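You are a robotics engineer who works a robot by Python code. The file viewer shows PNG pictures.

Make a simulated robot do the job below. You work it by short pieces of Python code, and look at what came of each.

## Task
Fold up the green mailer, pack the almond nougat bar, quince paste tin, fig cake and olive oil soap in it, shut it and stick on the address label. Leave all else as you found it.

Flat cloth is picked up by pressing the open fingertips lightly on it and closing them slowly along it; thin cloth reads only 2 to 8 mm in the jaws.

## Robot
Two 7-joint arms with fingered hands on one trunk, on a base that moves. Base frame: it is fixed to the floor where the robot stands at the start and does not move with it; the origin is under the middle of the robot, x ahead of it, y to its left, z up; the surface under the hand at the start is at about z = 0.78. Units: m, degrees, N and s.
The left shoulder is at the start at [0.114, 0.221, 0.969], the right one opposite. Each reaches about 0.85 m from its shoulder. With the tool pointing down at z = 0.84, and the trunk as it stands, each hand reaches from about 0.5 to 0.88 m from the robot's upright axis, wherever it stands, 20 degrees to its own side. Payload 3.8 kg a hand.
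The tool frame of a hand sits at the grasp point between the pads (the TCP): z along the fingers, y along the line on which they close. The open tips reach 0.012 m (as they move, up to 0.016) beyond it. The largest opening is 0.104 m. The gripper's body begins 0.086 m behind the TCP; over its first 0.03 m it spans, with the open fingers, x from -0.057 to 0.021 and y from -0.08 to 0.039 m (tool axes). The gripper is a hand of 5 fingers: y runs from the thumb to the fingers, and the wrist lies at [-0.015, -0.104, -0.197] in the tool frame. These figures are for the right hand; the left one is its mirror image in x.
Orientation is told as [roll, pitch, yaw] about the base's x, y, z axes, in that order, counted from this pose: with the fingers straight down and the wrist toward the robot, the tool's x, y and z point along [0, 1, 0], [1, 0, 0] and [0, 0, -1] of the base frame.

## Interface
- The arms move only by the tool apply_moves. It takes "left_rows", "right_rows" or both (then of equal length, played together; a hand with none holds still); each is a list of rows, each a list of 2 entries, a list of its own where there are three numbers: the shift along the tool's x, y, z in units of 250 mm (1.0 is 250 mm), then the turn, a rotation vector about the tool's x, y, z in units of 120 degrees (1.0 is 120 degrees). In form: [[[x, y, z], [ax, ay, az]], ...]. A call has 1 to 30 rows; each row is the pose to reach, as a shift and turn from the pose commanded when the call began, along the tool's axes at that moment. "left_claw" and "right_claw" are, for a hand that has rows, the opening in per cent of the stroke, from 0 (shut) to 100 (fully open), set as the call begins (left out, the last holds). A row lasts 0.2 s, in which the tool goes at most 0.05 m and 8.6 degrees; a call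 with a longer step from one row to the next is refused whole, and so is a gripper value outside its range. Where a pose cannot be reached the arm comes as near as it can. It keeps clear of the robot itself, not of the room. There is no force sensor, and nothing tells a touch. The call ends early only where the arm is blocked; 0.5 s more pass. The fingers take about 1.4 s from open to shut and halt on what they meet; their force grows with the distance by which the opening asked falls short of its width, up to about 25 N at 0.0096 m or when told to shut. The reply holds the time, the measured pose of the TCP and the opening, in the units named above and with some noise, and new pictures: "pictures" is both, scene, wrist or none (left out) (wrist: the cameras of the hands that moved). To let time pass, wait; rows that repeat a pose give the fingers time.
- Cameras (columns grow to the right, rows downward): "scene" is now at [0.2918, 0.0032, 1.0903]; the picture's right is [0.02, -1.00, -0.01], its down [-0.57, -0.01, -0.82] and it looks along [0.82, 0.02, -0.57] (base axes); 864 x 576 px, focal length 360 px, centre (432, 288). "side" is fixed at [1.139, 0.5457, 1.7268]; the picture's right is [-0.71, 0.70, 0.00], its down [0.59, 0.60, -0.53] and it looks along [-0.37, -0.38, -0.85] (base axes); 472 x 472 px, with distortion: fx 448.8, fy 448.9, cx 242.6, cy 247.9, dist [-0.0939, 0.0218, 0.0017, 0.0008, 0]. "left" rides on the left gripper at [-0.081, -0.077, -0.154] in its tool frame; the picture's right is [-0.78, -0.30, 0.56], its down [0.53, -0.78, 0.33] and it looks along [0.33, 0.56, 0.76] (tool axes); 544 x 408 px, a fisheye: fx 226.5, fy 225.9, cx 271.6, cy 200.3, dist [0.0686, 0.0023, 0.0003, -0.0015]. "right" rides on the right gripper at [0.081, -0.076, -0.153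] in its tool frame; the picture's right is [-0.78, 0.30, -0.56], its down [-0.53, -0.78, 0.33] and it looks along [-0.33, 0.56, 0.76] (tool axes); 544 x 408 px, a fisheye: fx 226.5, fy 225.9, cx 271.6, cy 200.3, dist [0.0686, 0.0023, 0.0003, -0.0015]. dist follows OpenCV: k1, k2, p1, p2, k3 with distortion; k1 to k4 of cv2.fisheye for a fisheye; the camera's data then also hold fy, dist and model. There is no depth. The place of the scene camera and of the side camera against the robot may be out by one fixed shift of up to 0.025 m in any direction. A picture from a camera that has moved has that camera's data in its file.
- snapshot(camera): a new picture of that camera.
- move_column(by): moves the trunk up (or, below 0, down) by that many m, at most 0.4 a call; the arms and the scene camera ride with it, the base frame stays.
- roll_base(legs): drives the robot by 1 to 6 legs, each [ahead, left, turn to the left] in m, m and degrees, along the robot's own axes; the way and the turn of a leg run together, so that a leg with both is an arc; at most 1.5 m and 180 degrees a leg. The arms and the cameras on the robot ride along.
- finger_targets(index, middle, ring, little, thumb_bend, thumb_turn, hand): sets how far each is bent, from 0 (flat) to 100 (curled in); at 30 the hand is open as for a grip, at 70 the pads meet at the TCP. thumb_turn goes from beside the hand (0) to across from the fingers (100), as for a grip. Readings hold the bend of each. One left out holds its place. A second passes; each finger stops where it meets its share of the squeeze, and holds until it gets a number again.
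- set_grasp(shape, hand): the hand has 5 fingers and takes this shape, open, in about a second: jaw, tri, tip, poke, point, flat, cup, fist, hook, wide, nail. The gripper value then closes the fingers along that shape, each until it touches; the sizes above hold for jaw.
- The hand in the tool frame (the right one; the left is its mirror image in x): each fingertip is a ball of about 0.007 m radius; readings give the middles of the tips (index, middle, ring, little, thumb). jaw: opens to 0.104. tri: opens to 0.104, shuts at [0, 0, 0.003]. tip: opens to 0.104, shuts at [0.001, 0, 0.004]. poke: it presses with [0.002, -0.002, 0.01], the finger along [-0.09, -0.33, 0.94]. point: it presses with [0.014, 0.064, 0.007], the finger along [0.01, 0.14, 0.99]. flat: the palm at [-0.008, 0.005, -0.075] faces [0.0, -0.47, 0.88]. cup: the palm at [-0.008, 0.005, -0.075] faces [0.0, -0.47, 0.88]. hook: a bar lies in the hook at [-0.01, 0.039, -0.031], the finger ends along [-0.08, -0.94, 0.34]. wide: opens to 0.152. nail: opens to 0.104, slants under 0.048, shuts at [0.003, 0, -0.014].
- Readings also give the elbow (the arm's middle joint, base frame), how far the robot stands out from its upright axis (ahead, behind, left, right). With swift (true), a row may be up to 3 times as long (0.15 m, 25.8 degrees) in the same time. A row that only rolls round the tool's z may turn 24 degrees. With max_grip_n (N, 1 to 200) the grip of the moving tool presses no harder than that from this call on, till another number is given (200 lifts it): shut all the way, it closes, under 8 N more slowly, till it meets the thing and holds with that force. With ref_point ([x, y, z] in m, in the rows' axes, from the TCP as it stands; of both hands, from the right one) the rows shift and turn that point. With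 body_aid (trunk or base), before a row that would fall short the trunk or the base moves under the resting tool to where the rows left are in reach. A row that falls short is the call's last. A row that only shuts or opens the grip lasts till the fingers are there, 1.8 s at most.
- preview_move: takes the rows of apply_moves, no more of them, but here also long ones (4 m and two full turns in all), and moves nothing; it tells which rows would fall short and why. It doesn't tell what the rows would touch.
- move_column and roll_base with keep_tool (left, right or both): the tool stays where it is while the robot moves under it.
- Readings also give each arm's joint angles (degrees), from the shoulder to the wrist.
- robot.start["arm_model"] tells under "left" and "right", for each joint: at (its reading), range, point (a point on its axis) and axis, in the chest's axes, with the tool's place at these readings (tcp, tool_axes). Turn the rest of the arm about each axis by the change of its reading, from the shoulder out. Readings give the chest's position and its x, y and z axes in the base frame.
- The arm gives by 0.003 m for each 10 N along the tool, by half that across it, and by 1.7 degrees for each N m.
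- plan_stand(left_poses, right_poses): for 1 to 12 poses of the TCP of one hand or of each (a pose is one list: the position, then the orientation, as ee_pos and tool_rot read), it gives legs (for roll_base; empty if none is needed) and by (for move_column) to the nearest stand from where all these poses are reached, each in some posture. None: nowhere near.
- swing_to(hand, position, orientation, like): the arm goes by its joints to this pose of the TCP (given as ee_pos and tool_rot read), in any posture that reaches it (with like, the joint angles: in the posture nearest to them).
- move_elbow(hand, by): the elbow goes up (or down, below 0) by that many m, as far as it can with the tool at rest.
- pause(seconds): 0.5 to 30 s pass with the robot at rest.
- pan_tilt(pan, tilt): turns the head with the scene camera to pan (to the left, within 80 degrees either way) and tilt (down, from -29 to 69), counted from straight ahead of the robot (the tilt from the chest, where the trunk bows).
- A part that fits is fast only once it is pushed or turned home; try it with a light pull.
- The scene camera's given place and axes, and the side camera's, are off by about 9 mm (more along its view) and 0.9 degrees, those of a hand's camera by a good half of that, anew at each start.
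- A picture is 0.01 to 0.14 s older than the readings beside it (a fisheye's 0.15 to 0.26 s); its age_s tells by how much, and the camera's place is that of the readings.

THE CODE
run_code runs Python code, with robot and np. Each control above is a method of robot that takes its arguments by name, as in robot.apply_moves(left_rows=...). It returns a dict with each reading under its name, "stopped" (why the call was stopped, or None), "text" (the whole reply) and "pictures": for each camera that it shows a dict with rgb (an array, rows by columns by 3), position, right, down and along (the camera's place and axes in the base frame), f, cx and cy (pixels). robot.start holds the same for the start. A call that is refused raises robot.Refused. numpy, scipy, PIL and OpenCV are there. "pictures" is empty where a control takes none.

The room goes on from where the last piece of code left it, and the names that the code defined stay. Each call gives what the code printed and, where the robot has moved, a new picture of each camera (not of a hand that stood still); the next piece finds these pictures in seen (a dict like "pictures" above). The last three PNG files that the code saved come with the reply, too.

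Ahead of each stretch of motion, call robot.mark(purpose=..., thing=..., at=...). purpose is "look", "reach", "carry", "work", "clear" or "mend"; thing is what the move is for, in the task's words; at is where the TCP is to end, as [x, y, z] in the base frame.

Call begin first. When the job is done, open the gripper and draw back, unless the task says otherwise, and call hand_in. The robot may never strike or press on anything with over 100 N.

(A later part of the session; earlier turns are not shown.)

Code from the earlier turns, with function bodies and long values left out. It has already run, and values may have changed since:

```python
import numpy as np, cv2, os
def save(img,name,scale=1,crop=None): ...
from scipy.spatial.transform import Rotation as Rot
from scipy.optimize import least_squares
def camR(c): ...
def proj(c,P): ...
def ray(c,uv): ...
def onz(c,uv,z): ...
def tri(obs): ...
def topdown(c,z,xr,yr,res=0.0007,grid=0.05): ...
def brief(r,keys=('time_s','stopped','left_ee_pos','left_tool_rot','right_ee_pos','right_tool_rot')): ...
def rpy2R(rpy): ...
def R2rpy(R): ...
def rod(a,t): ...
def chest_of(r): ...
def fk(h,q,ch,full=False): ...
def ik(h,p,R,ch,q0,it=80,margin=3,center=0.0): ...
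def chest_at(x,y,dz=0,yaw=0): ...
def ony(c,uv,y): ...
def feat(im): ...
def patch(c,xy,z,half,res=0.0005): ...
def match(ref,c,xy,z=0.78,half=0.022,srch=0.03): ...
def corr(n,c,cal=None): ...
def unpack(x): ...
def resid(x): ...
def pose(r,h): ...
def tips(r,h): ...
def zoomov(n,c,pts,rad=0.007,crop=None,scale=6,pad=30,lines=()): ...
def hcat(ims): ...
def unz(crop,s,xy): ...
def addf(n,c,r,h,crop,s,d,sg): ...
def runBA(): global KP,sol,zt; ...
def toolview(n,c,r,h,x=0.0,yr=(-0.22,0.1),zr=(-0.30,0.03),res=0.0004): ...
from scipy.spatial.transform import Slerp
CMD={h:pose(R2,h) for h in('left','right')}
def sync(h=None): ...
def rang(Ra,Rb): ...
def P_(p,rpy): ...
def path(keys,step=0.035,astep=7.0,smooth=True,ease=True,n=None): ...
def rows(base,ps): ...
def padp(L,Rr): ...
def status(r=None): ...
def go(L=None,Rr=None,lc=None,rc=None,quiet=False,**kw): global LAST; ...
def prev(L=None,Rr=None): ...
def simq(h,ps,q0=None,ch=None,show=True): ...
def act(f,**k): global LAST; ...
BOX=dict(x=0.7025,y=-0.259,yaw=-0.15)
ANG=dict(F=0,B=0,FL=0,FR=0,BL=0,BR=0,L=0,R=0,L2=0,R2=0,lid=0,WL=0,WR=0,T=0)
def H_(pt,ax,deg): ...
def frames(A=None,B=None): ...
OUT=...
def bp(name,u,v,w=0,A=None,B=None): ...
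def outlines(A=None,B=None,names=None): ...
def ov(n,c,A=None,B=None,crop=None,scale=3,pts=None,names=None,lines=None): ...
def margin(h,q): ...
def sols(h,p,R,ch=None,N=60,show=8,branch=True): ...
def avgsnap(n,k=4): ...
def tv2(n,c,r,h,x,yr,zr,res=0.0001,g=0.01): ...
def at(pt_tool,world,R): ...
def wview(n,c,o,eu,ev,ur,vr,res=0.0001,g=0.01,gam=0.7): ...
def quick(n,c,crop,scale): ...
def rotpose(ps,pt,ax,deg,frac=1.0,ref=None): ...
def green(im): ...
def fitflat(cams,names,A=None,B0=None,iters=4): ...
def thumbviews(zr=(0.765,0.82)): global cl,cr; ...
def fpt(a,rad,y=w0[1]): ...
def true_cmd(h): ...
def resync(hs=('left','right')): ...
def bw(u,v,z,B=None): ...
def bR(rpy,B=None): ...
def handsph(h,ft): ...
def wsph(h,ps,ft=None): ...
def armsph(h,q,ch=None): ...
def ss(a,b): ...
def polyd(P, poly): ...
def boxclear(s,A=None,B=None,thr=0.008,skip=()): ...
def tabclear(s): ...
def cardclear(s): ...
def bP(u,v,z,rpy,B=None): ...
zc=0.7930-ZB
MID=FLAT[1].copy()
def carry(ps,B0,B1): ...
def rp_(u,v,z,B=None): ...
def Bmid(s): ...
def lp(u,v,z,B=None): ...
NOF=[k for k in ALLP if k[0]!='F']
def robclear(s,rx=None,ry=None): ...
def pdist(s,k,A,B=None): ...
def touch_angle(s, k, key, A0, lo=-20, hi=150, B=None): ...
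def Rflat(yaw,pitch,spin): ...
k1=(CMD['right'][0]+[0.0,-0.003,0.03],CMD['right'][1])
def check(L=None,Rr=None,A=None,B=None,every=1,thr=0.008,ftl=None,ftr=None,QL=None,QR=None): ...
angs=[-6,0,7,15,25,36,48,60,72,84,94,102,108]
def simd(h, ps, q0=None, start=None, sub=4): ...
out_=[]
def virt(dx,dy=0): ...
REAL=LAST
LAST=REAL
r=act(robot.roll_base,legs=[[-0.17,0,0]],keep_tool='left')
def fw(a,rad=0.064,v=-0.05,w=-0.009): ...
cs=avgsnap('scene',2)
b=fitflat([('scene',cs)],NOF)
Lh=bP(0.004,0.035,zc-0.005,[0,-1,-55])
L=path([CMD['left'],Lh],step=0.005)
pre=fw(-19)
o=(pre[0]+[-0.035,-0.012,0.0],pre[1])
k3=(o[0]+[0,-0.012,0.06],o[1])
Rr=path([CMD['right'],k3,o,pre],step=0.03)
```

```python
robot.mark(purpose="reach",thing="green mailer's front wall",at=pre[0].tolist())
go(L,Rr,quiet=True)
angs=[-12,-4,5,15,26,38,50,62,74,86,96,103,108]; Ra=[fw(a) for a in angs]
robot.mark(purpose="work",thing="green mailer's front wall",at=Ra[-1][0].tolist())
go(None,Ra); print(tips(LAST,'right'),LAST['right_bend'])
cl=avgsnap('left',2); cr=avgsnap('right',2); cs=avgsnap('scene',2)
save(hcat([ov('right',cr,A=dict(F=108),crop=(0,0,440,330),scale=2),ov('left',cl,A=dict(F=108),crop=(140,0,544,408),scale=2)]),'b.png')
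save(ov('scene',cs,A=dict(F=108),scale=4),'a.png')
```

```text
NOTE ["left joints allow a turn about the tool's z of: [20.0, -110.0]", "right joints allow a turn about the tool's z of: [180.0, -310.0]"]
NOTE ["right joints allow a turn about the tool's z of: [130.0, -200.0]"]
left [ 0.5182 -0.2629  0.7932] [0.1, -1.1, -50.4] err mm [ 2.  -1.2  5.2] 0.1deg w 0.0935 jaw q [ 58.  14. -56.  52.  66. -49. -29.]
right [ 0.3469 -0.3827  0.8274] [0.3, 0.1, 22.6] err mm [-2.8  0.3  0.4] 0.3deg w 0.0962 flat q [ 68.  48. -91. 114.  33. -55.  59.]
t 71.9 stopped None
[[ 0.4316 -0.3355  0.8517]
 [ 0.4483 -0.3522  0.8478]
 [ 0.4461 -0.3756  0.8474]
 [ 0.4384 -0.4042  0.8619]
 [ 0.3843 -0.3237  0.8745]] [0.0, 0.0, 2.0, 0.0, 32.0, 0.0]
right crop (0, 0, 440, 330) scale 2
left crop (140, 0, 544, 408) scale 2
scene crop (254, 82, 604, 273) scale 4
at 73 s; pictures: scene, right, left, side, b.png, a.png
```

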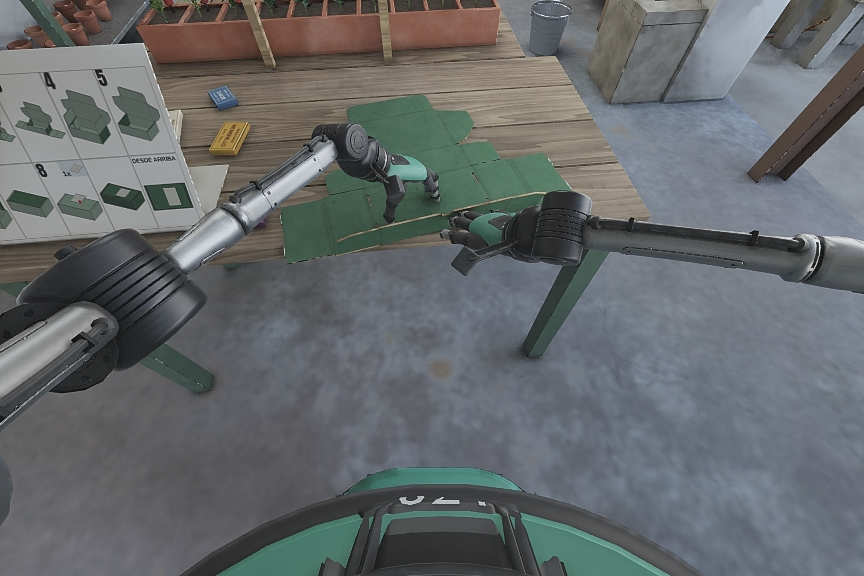

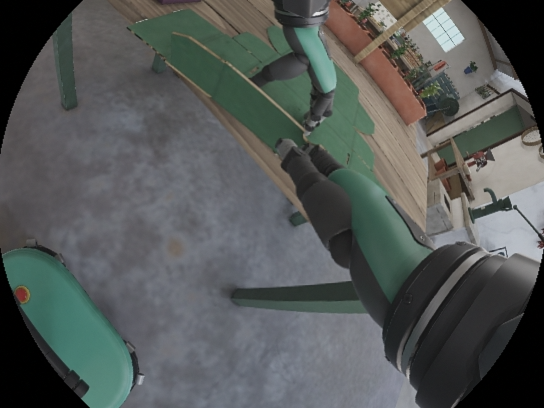

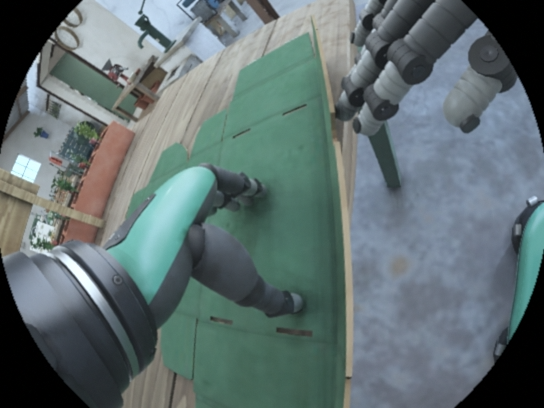

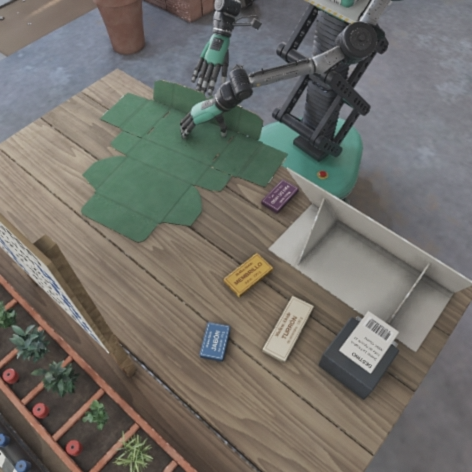

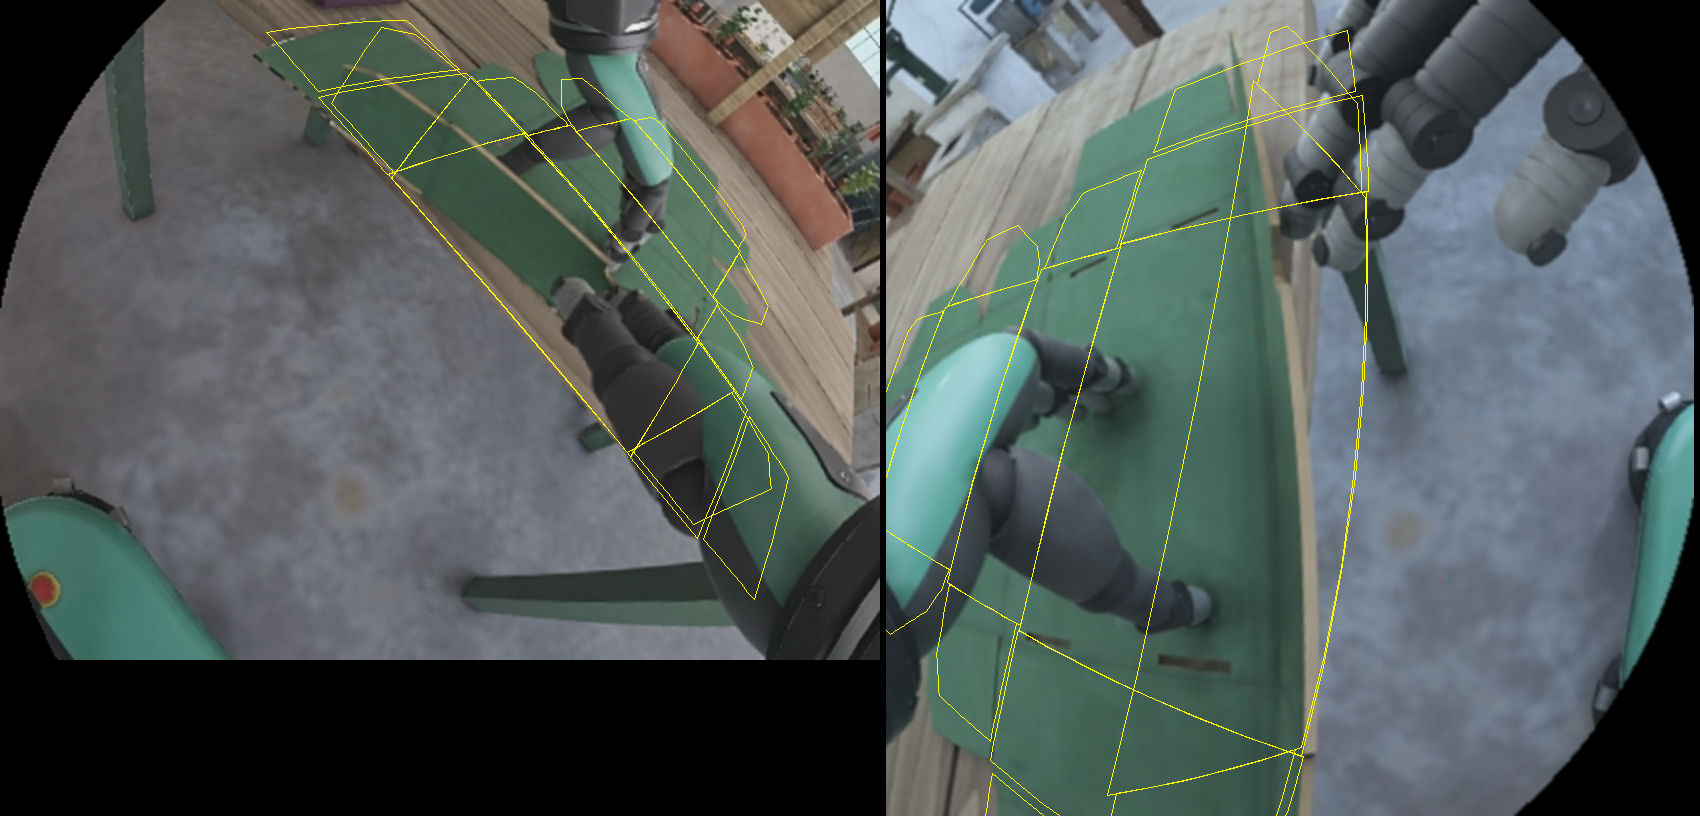

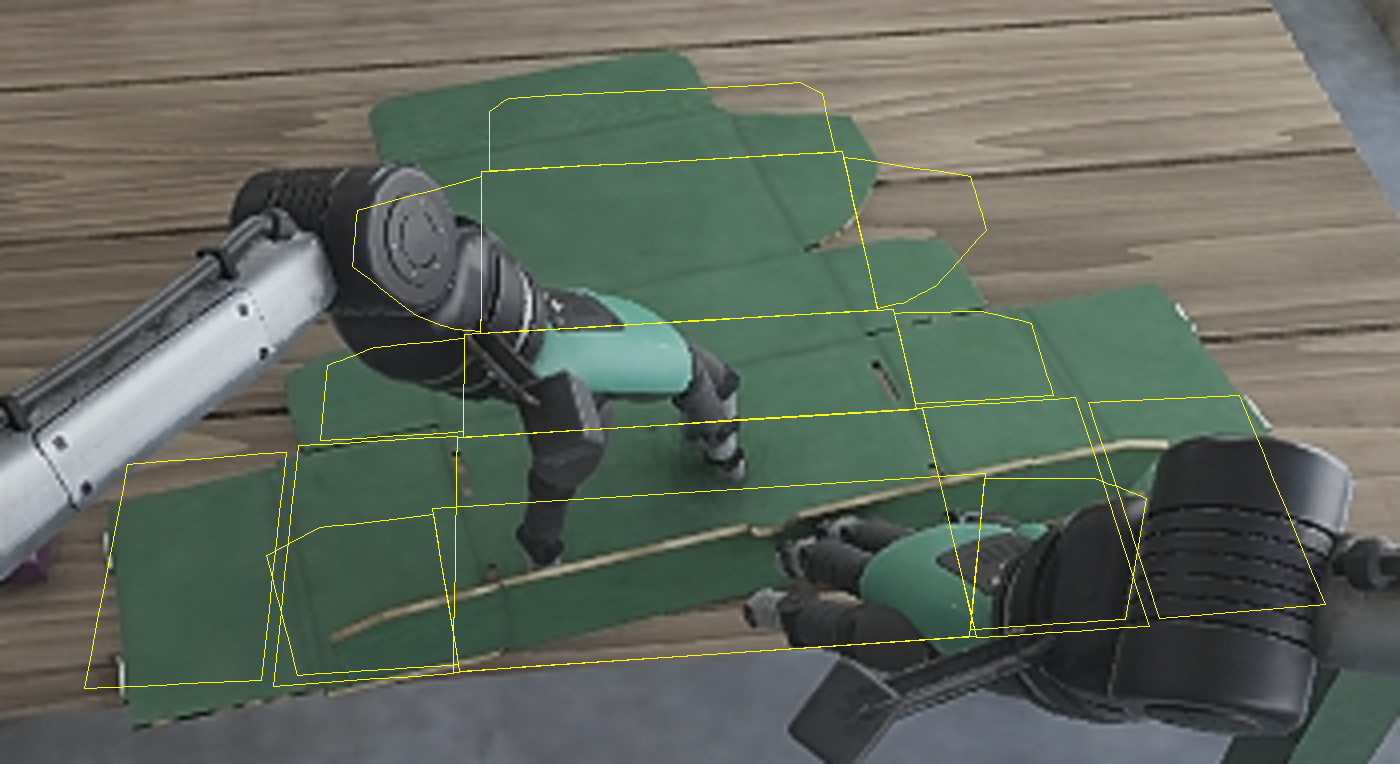

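```python
from scipy.ndimage import map_coordinates
def green(im):
    f=im.astype(np.float32); return (f[...,1]-0.6*f[...,0]-0.4*f[...,2])/(f.sum(2)+30)
def fitbox(cams,names,A=None,B0=None,free=('x','y','yaw'),iters=4,w0=8,show=True):
    B=dict({**BOX,**(B0 or {})}); A=dict({**ANG,**(A or {})}); segs=[]
    for k in names:
        o=OUT[k]
        for i in range(len(o)):
            a,b=np.array(o[i]),np.array(o[(i+1)%len(o)]); Ln=np.linalg.norm(b-a)
            for t in np.arange(0.006,Ln-0.005,0.008): segs.append((k,a+(b-a)*t/Ln,(b-a)/Ln))
    def pts(A,B,off=0):
        T=frames(A,B); return np.array([(T[k]@np.array([p[0]+off*d[0],p[1]+off*d[1],0.0003,1]))[:3] for k,p,d in segs])
    def upd(x):
        A2,B2=dict(A),dict(B)
        for k,v in zip(free,x): (B2 if k in('x','y','yaw','dz') else A2)[k]=float(v)
        return A2,B2
    for it in range(iters):
        obs=[]
        for n,c in cams:
            cc=corr(n,c); G=cv2.GaussianBlur(green(c['rgb']),(0,0),0.7); u=proj(cc,pts(A,B)); t=proj(cc,pts(A,B,0.002))-u; t/=np.linalg.norm(t,axis=1)[:,None]+1e-9; nn=np.stack([-t[:,1],t[:,0]],1)
            w=w0 if it==0 else 3; s=np.arange(-w-2,w+2.01,0.25); ids=[]; tg=[]
            for i in range(len(u)):
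                q=u[i]+np.outer(s,nn[i])
                if q.min()<1 or q[:,0].max()>G.shape[1]-2 or q[:,1].max()>G.shape[0]-2: continue
                g=map_coordinates(G,[q[:,1],q[:,0]],order=1); lo,hi=min(g[0],g[-1]),max(g[0],g[-1])
                if hi<0.06 or hi-lo<0.06: continue
                m=(lo+hi)/2; cr_=np.where((g[:-1]-m)*(g[1:]-m)<0)[0]
                if len(cr_)!=1: continue
                ids.append(i); tg.append(q[cr_[0]]+nn[i]*0.125)
            if ids: obs.append((cc,np.array(ids),np.array(tg),nn[ids]))
        x0=np.array([B.get(k,0) if k in('x','y','yaw','dz') else A[k] for k in free]); sc=np.array([.001 if k in('x','y','dz') else .3 for k in free])
        def f(x):
            Pq=pts(*upd(x)); return np.concatenate([((proj(cc,Pq[i])-tg)*nn).sum(1) for cc,i,tg,nn in obs]+[(x-x0)/sc*0.02])
        s_=least_squares(f,x0,loss='cauchy',f_scale=0.6,x_scale=sc); A,B=upd(s_.x)
    if show: print({k:round(float(v),4) for k,v in zip(free,s_.x)},'n',len(s_.fun),'med %.2f'%np.median(np.abs(s_.fun)))
    return A,B
def fitpts(obs,free,A=None,B0=None):
    B=dict({**BOX,**(B0 or {})}); A=dict({**ANG,**(A or {})})
    def upd(x):
        A2,B2=dict(A),dict(B)
        for k,v in zip(free,x): (B2 if k in('x','y','yaw','dz') else A2)[k]=float(v)
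        return A2,B2
    x0=np.array([B.get(k,0) if k in('x','y','yaw','dz') else A[k] for k in free],float); sc=np.array([.001 if k in('x','y','dz') else .3 for k in free])
    f=lambda x:np.concatenate([proj(corr(n,c),bp(k,u,v,0,*upd(x)))[0]-np.array(uv) for n,c,k,u,v,uv in obs]+[(x-x0)/sc*0.002])
    s_=least_squares(f,x0,x_scale=sc,loss='soft_l1'); print({k:round(float(v),4) for k,v in zip(free,s_.x)},'res',np.round(s_.fun[:2*len(obs)],1)); return upd(s_.x)
z=lambda xy:unz((254,82),4,xy)
A_,B_=fitpts([('scene',cs,'L2',-.074,.294,z((135,725))),('scene',cs,'R2',.074,-.294,z((1160,285))),('scene',cs,'WR',.281,-.186,z((850,117))),('scene',cs,'F',-.1625,0,z((765,527))),('scene',cs,'FL',-.1455,.195,z((335,638)))],('x','y','yaw','F'),A=dict(F=80))
A_,B_=fitbox([('scene',cs)],NOF,A_,B_); fitbox([('left',cl)],NOF,A_,B_); fitbox([('right',cr)],NOF,A_,B_); fitbox([('side',seen['side'])],NOF,A_,B_)
BOX.update(B_); ANG.update(A_)
save(hcat([ov('right',cr,crop=(0,0,440,330),scale=2),ov('left',cl,crop=(140,0,544,408),scale=2)]),'b.png')
save(ov('scene',cs,scale=4),'a.png')
print(boxclear(wsph('right',pose(LAST,'right'))),boxclear(wsph('left',pose(LAST,'left')),thr=0.02)); print(LAST['left_bend'],tips(LAST,'left'))
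```

```text
{'x': 0.5525, 'y': -0.2972, 'yaw': 16.7956, 'F': 66.4796} res [-0.4  0.1 -0.5 -0.6  1.6 -0.1  2.9 -0.6 -1.4  0.6]
{'x': 0.5517, 'y': -0.2959, 'yaw': 17.1104} n 212 med 0.13
{'x': 0.5471, 'y': -0.3025, 'yaw': 17.2975} n 165 med 0.65
{'x': 0.552, 'y': -0.2958, 'yaw': 17.0338} n 193 med 0.37
{'x': 0.5511, 'y': -0.2967, 'yaw': 17.1902} n 175 med 0.13
right crop (0, 0, 440, 330) scale 2
left crop (140, 0, 544, 408) scale 2
scene crop (259, 73, 594, 283) scale 4
['F:mid- -1'] ['base:thumb+ -1']
[30.0, 30.0, 30.0, 30.0, 38.0, 97.0] [[ 0.5502 -0.3113  0.7923]
 [ 0.5638 -0.3013  0.7902]
 [ 0.5777 -0.292   0.7944]
 [ 0.5875 -0.2796  0.813 ]
 [ 0.4835 -0.22    0.7895]]
at 73 s; pictures: b.png, a.png
```

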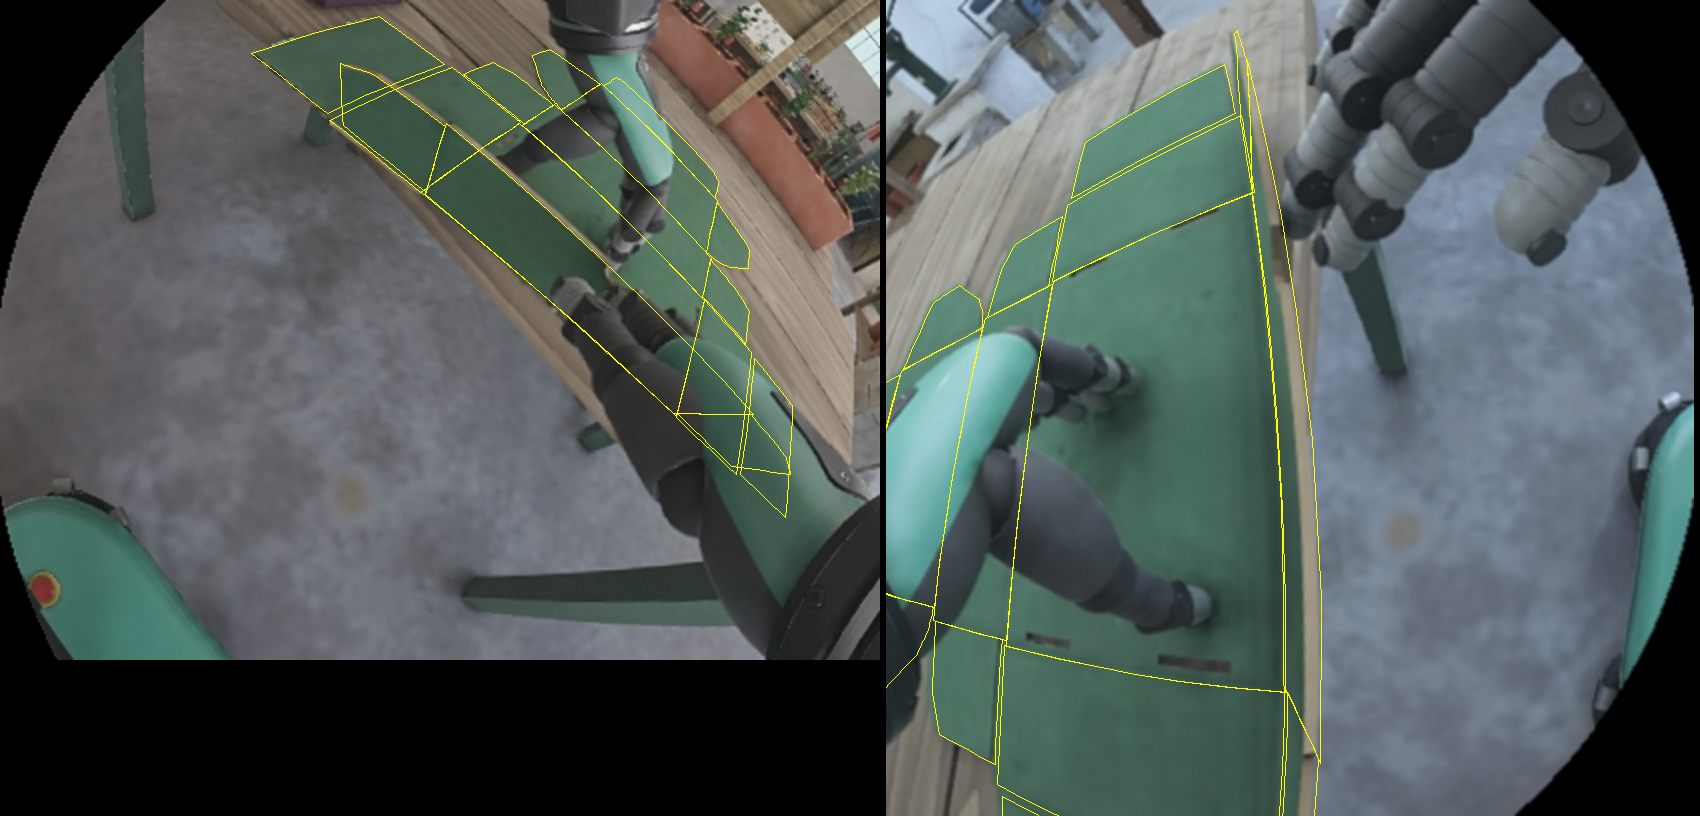

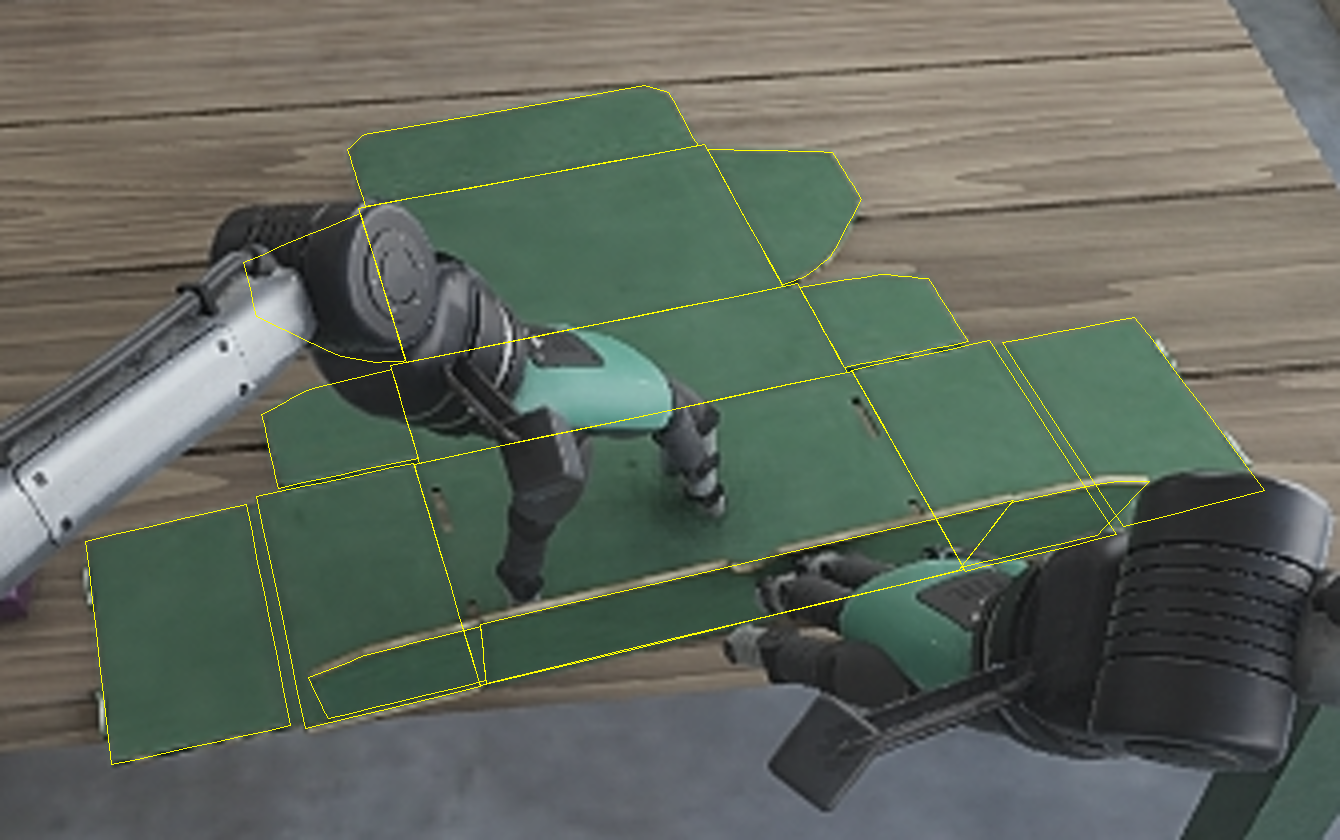

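```python
cl_a=cl
robot.mark(purpose="mend",thing="green mailer's front wall",at=(CMD['right'][0]+[-0.035,-0.01,-0.005]).tolist())
Rr=path([CMD['right'],(CMD['right'][0]+[-0.035,-0.01,-0.005],CMD['right'][1])],step=0.012)
go(None,Rr)
cl=avgsnap('left',2); cr=avgsnap('right',2); cs=avgsnap('scene',2)
A_,B_=fitbox([('scene',cs)],NOF); BOX.update(B_)
def scan(n,c,key,vals,names,crop,scale,A=None):
    lines=[]
    for a in vals: lines+=outlines({**(A or {}),key:a},None,names)
    return ov(n,c,crop=crop,scale=scale,lines=lines)
save(scan('right',cr,'F',[40,50,60,70],['FL'],(100,0,330,160),6),'a.png')
save(ov('scene',cs,scale=4),'b.png')
print(boxclear(wsph('right',pose(LAST,'right')),A=dict(F=50),thr=0.03))
```

```text
NOTE ["right joints allow a turn about the tool's z of: [120.0, -210.0]"]
left [ 0.5184 -0.2629  0.7931] [0.1, -1.1, -50.4] err mm [ 2.2 -1.2  5.1] 0.1deg w 0.0934 jaw q [ 58.  14. -56.  52.  66. -49. -29.]
right [ 0.3141 -0.3927  0.8231] [0.2, -0.1, 22.5] err mm [-0.6  0.3  1.1] 0.2deg w 0.0962 flat q [ 67.  52. -93. 120.  28. -56.  63.]
t 74.1 stopped None
{'x': 0.5517, 'y': -0.296, 'yaw': 17.1186} n 184 med 0.13
right crop (100, 0, 330, 160) scale 6
scene crop (259, 73, 595, 283) scale 4
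['F:mid- 7']
at 75 s; pictures: scene, right, side, a.png, b.png
```

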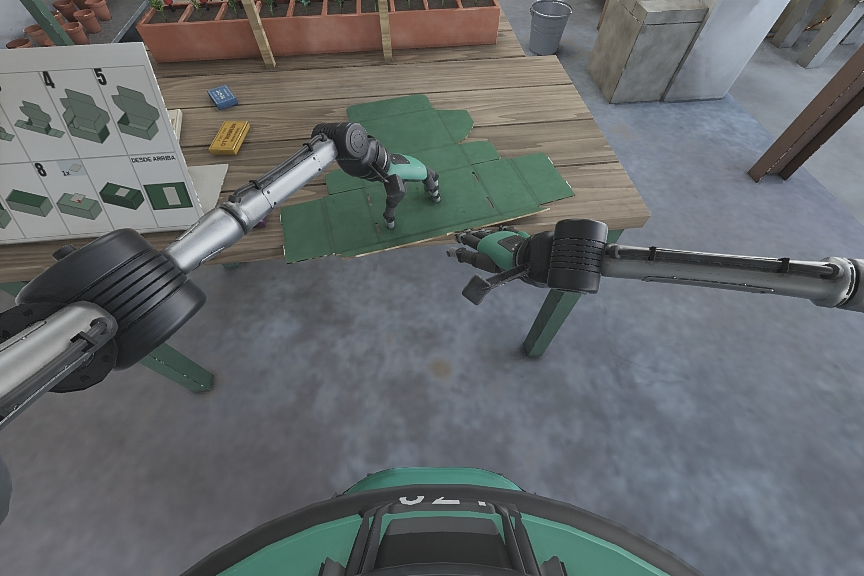

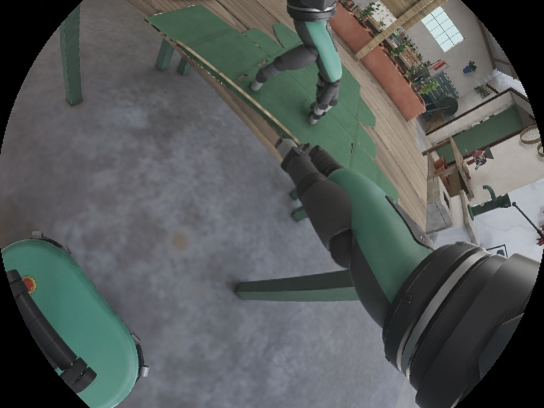

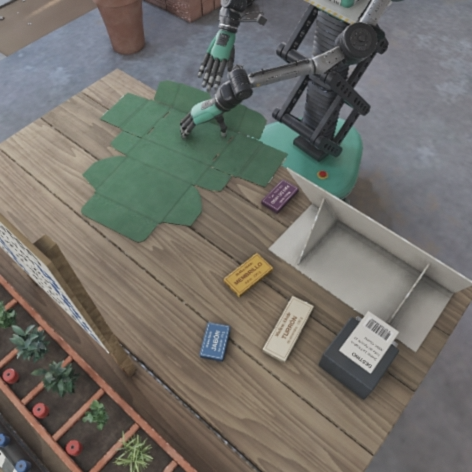

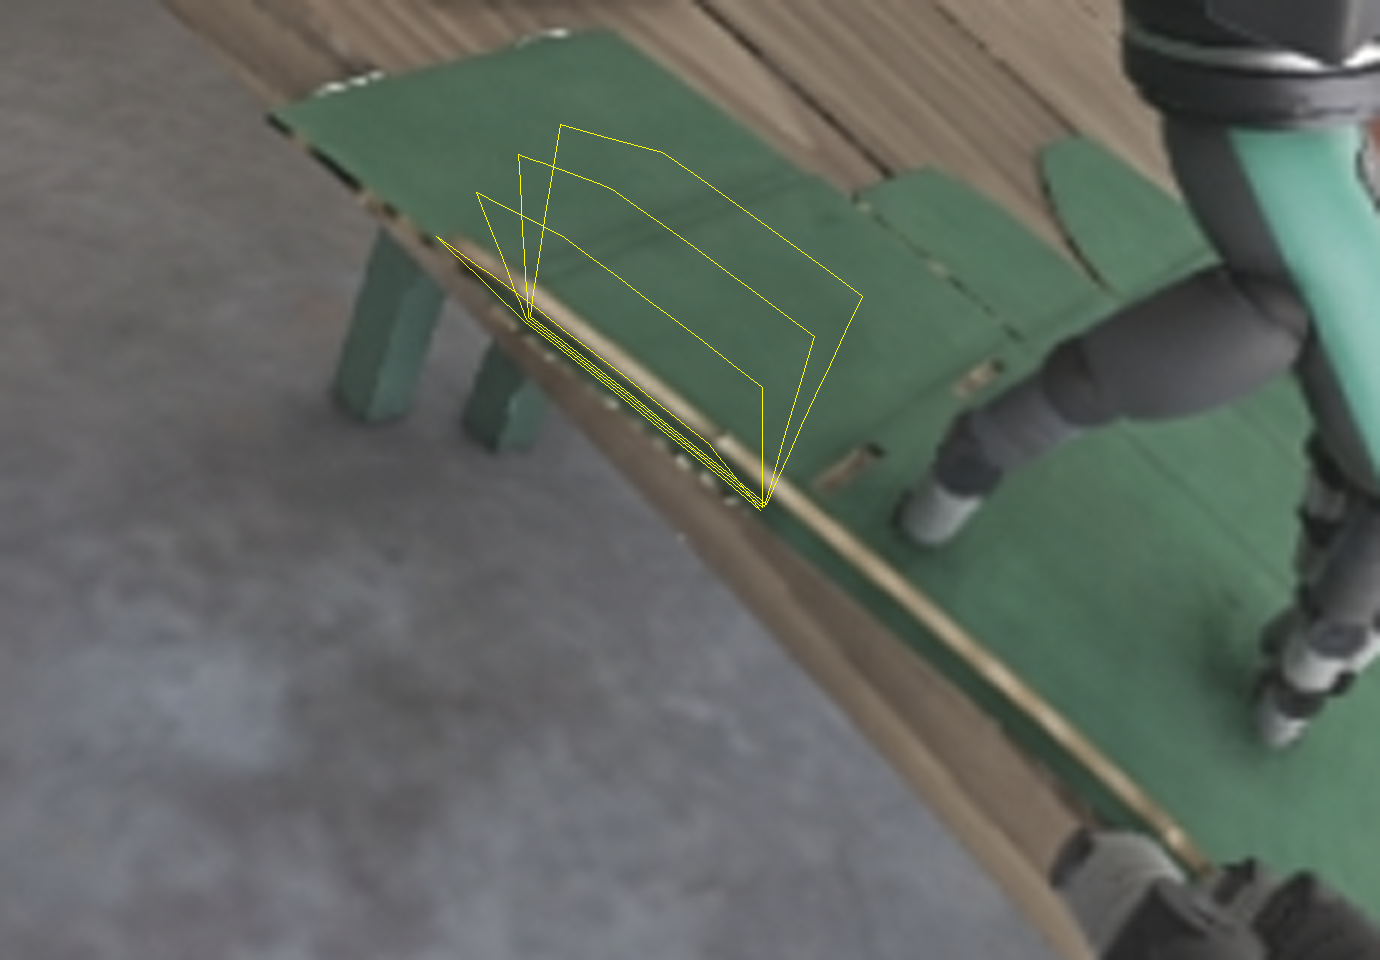

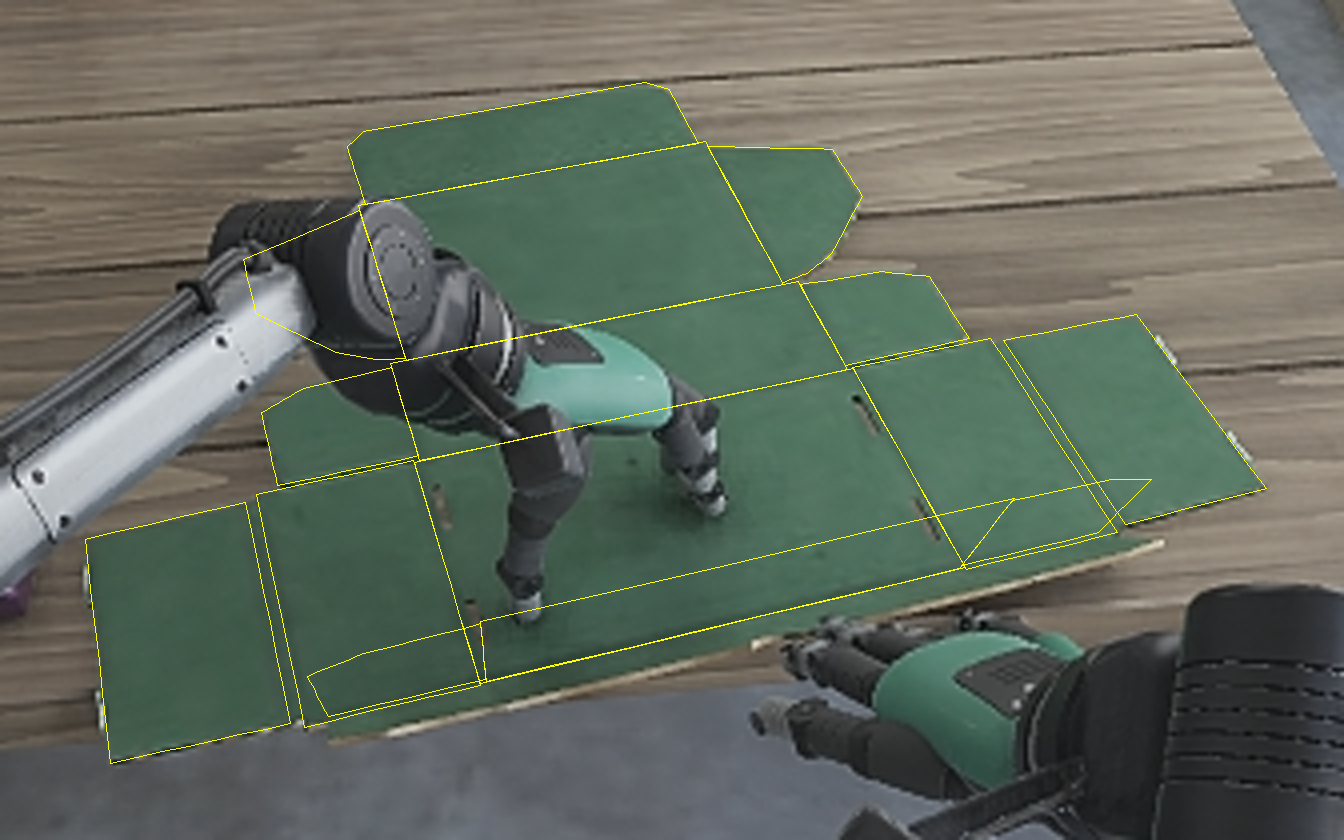

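```python
save(hcat([quick('left',cl,(250,0,544,408),3),scan('left',cl,'F',[30,40],['F'],(250,0,544,408),3)]),'a.png')
print(boxclear(wsph('right',pose(LAST,'right')),A=dict(F=40),thr=0.03))
save(scan('side',avgsnap('side',3),'F',[30,40,50],['F','FL','FR'],(140,50,290,170),8),'b.png')
```

```text
left crop (250, 0, 544, 408) scale 3
['F:mid+ 2']
side crop (140, 50, 290, 170) scale 8
at 77 s; pictures: a.png, b.png
```

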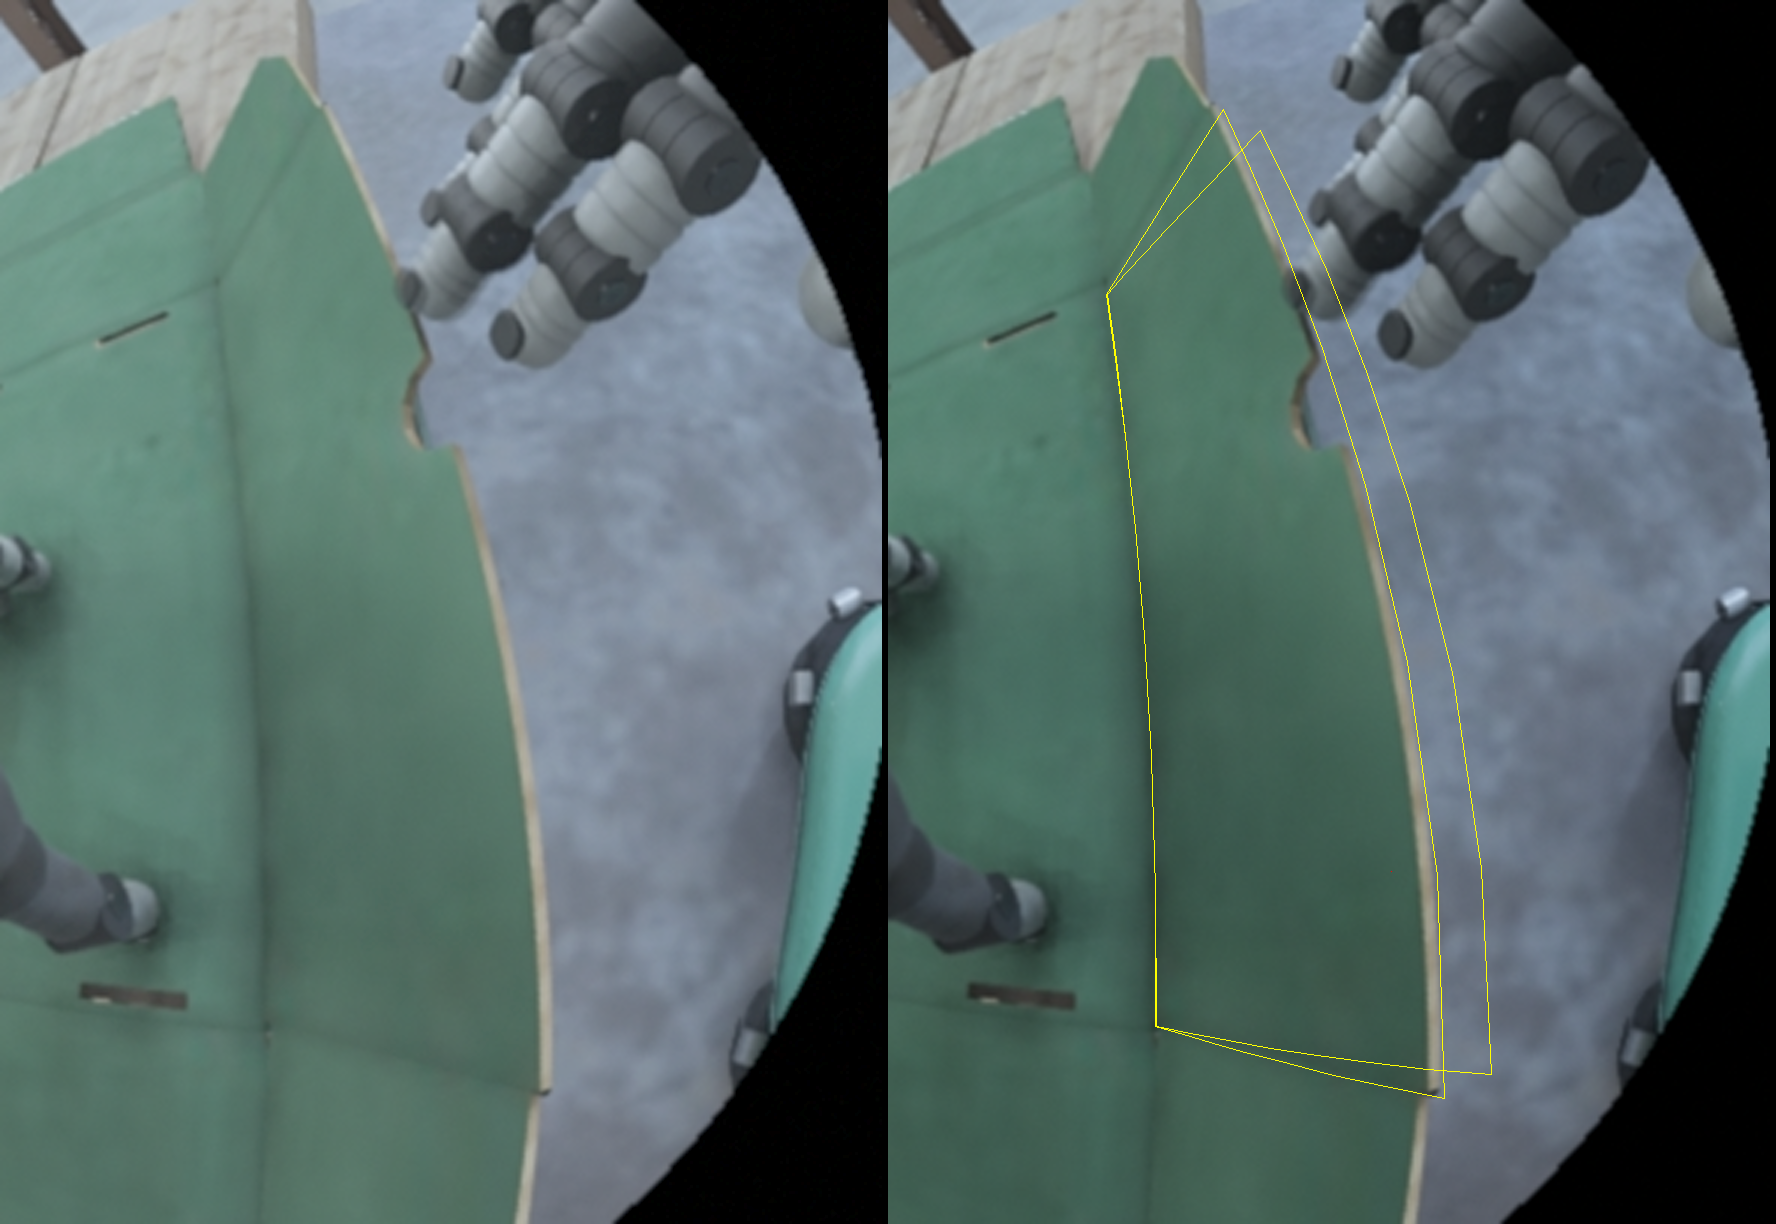

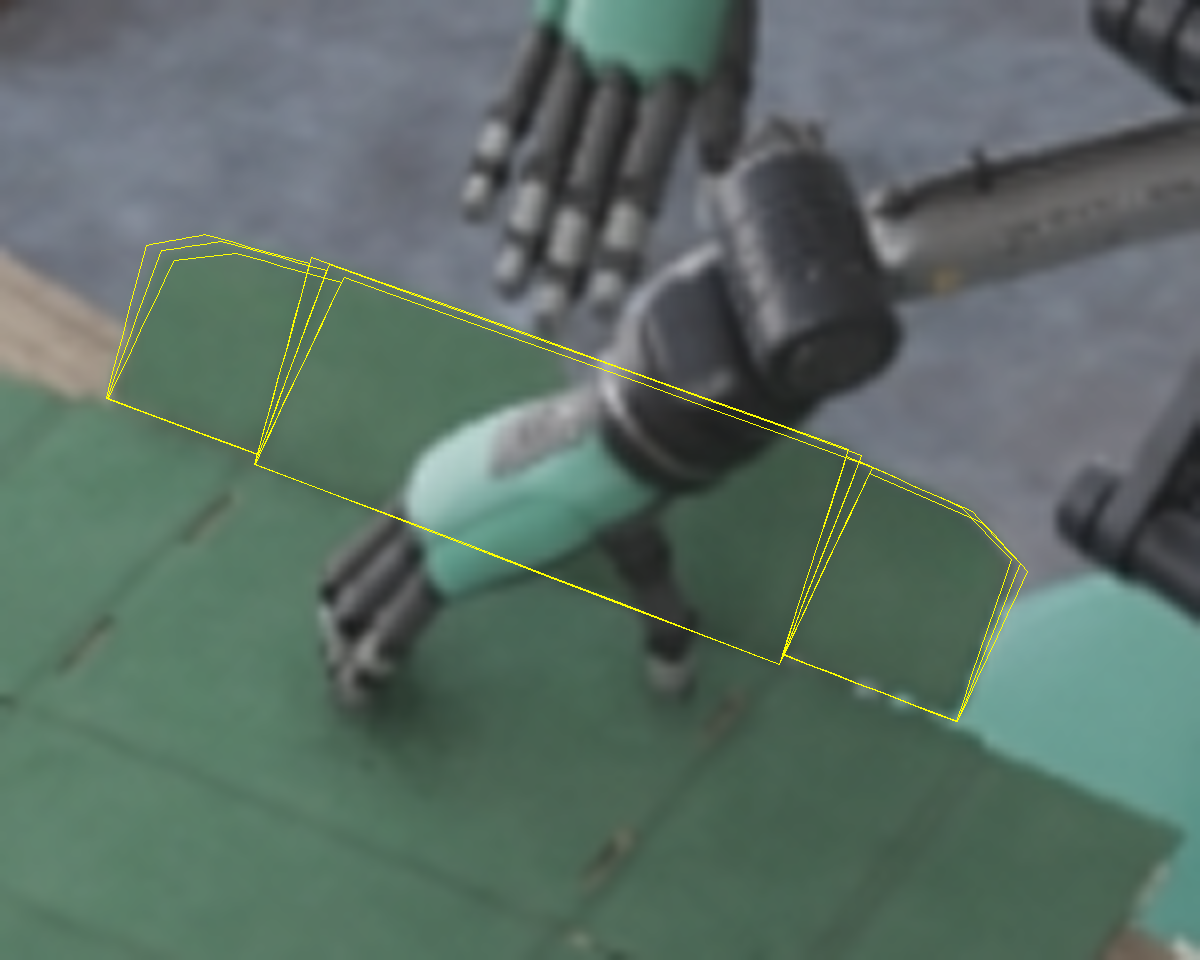

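```python
ANG['F']=42; REAL=LAST
def fw(a,rad=0.067,v=-0.04,w=-0.009):
    return at(MID,bp('F',-0.079-rad,v,w,A=dict(F=a)),Rflat(np.interp(a,[40,90],[18,10]),np.interp(a,[40,90,130],[-5,3,12]),0))
for dx in (0.075,0.09):
    LAST=REAL; LAST=virt(dx); print('dx',dx)
    ql=ik('left',*CMD['left'],chest_of(LAST),REAL['left_joint angles'])[0]; qr=ik('right',*CMD['right'],chest_of(LAST),REAL['right_joint angles'])[0]
    Lh=bP(0.035,-0.035,zc-0.011,[0,-1.5,-65])
    L=path([CMD['left'],(CMD['left'][0]+[0.005,-0.003,0.018],CMD['left'][1]),(Lh[0]+[0,0,0.022],Lh[1]),Lh],step=0.015)
    QL=simq('left',L,ql)
    Rr=path([CMD['right'],(CMD['right'][0]+[-0.006,-0.003,-0.012],CMD['right'][1]),fw(30),fw(38)],step=0.012); QR=simq('right',Rr,qr)
    check([Lh],Rr,QL=QL[-1:],QR=QR,thr=0.004)
    angs=[46,58,70,82,94,106,116,125,135]; Ra=[fw(a) for a in angs]
    check([Lh],Ra,A=lambda i:dict(F=angs[i]),QL=QL[-1:],QR=simq('right',Ra,QR[-1]),thr=0.01)
LAST=REAL
```

```text
dx 0.075
left worst 0.0002 0.0 min [ 50.   6. -58.  44.  58. -52. -24.] max [ 60.  28. -58.  80.  61. -45. -11.] end [ 60.   6. -58.  44.  61. -45. -24.]
right worst 0.0002 0.0 min [  60.   58. -100.  125.   13.  -62.   58.] max [ 63.  65. -97. 133.  17. -37.  71.] end [  63.   65. -100.  125.   16.  -37.   58.]
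0 L['base:idx- -8', 'B:ring+ -6'] | L tab -8 thumb | R['F:mid- 3']
1 L['base:idx- -8', 'B:ring+ -6'] | L tab -8 thumb
2 L['base:idx- -8', 'B:ring+ -6'] | L tab -8 thumb
3 L['base:idx- -8', 'B:ring+ -6'] | L tab -8 thumb
4 L['base:idx- -8', 'B:ring+ -6'] | L tab -8 thumb
5 L['base:idx- -8', 'B:ring+ -6'] | L tab -8 thumb
6 L['base:idx- -8', 'B:ring+ -6'] | L tab -8 thumb
7 L['base:idx- -8', 'B:ring+ -6'] | L tab -8 thumb | R['F:mid- 3']
right worst 0.0000 0.0 min [  65.   43. -100.  106.   19.  -59.   45.] max [ 78.  64. -95. 126.  56. -40.  58.] end [ 78.  43. -95. 106.  56. -59.  45.]
0 L['base:idx- -8', 'B:ring+ -6'] | L tab -8 thumb | R['F:mid- -2']
1 L['base:idx- -8', 'B:ring+ -6'] | L tab -8 thumb | R['F:mid- -1']
2 L['base:idx- -8', 'B:ring+ -6'] | L tab -8 thumb | R['F:mid- -1']
3 L['base:idx- -8', 'B:ring+ -6'] | L tab -8 thumb | R['F:mid- -1']
4 L['base:idx- -8', 'B:ring+ -6'] | L tab -8 thumb | R['F:mid- -0']
5 L['base:idx- -8', 'B:ring+ -6'] | L tab -8 thumb | R['F:mid- 0']
6 L['base:idx- -8', 'B:ring+ -6'] | L tab -8 thumb | R['F:mid- 1']
7 hands 20 cam/palm | L['base:idx- -8', 'B:ring+ -6'] | L tab -8 thumb | R['F:mid- 1']
8 hands 18 cam/palm | L['base:idx- -8', 'B:ring+ -6'] | L tab -8 thumb | R['F:mid- 1']
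dx 0.09
left worst 0.0002 0.0 min [ 48.   9. -59.  52.  56. -52. -19.] max [ 58.  30. -58.  84.  59. -46.  -9.] end [ 57.   9. -59.  52.  59. -46. -19.]
right worst 0.0002 0.0 min [  59.   59. -101.  127.   10.  -63.   60.] max [ 62.  66. -97. 136.  14. -38.  72.] end [  62.   66. -101.  128.   13.  -38.   60.]
0 L['base:idx- -8', 'B:ring+ -6'] | L tab -8 thumb | R['F:mid- 3'] | R body 29 cam
1 L['base:idx- -8', 'B:ring+ -6'] | L tab -8 thumb
2 L['base:idx- -8', 'B:ring+ -6'] | L tab -8 thumb
3 L['base:idx- -8', 'B:ring+ -6'] | L tab -8 thumb
4 L['base:idx- -8', 'B:ring+ -6'] | L tab -8 thumb
5 L['base:idx- -8', 'B:ring+ -6'] | L tab -8 thumb
6 L['base:idx- -8', 'B:ring+ -6'] | L tab -8 thumb
7 L['base:idx- -8', 'B:ring+ -6'] | L tab -8 thumb | R['F:mid- 3']
right worst 0.0000 0.0 min [  64.   44. -101.  109.   16.  -60.   47.] max [ 78.  65. -95. 129.  54. -41.  59.] end [ 78.  44. -95. 109.  54. -60.  47.]
0 L['base:idx- -8', 'B:ring+ -6'] | L tab -8 thumb | R['F:mid- -2']
1 L['base:idx- -8', 'B:ring+ -6'] | L tab -8 thumb | R['F:mid- -1']
2 L['base:idx- -8', 'B:ring+ -6'] | L tab -8 thumb | R['F:mid- -1']
3 L['base:idx- -8', 'B:ring+ -6'] | L tab -8 thumb | R['F:mid- -1']
4 L['base:idx- -8', 'B:ring+ -6'] | L tab -8 thumb | R['F:mid- -0']
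5 L['base:idx- -8', 'B:ring+ -6'] | L tab -8 thumb | R['F:mid- 0']
6 L['base:idx- -8', 'B:ring+ -6'] | L tab -8 thumb | R['F:mid- 1']
7 hands 20 cam/palm | L['base:idx- -8', 'B:ring+ -6'] | L tab -8 thumb | R['F:mid- 1']
8 hands 18 cam/palm | L['base:idx- -8', 'B:ring+ -6'] | L tab -8 thumb | R['F:mid- 1']
at 77 s; pictures: none, as the robot has not moved
```

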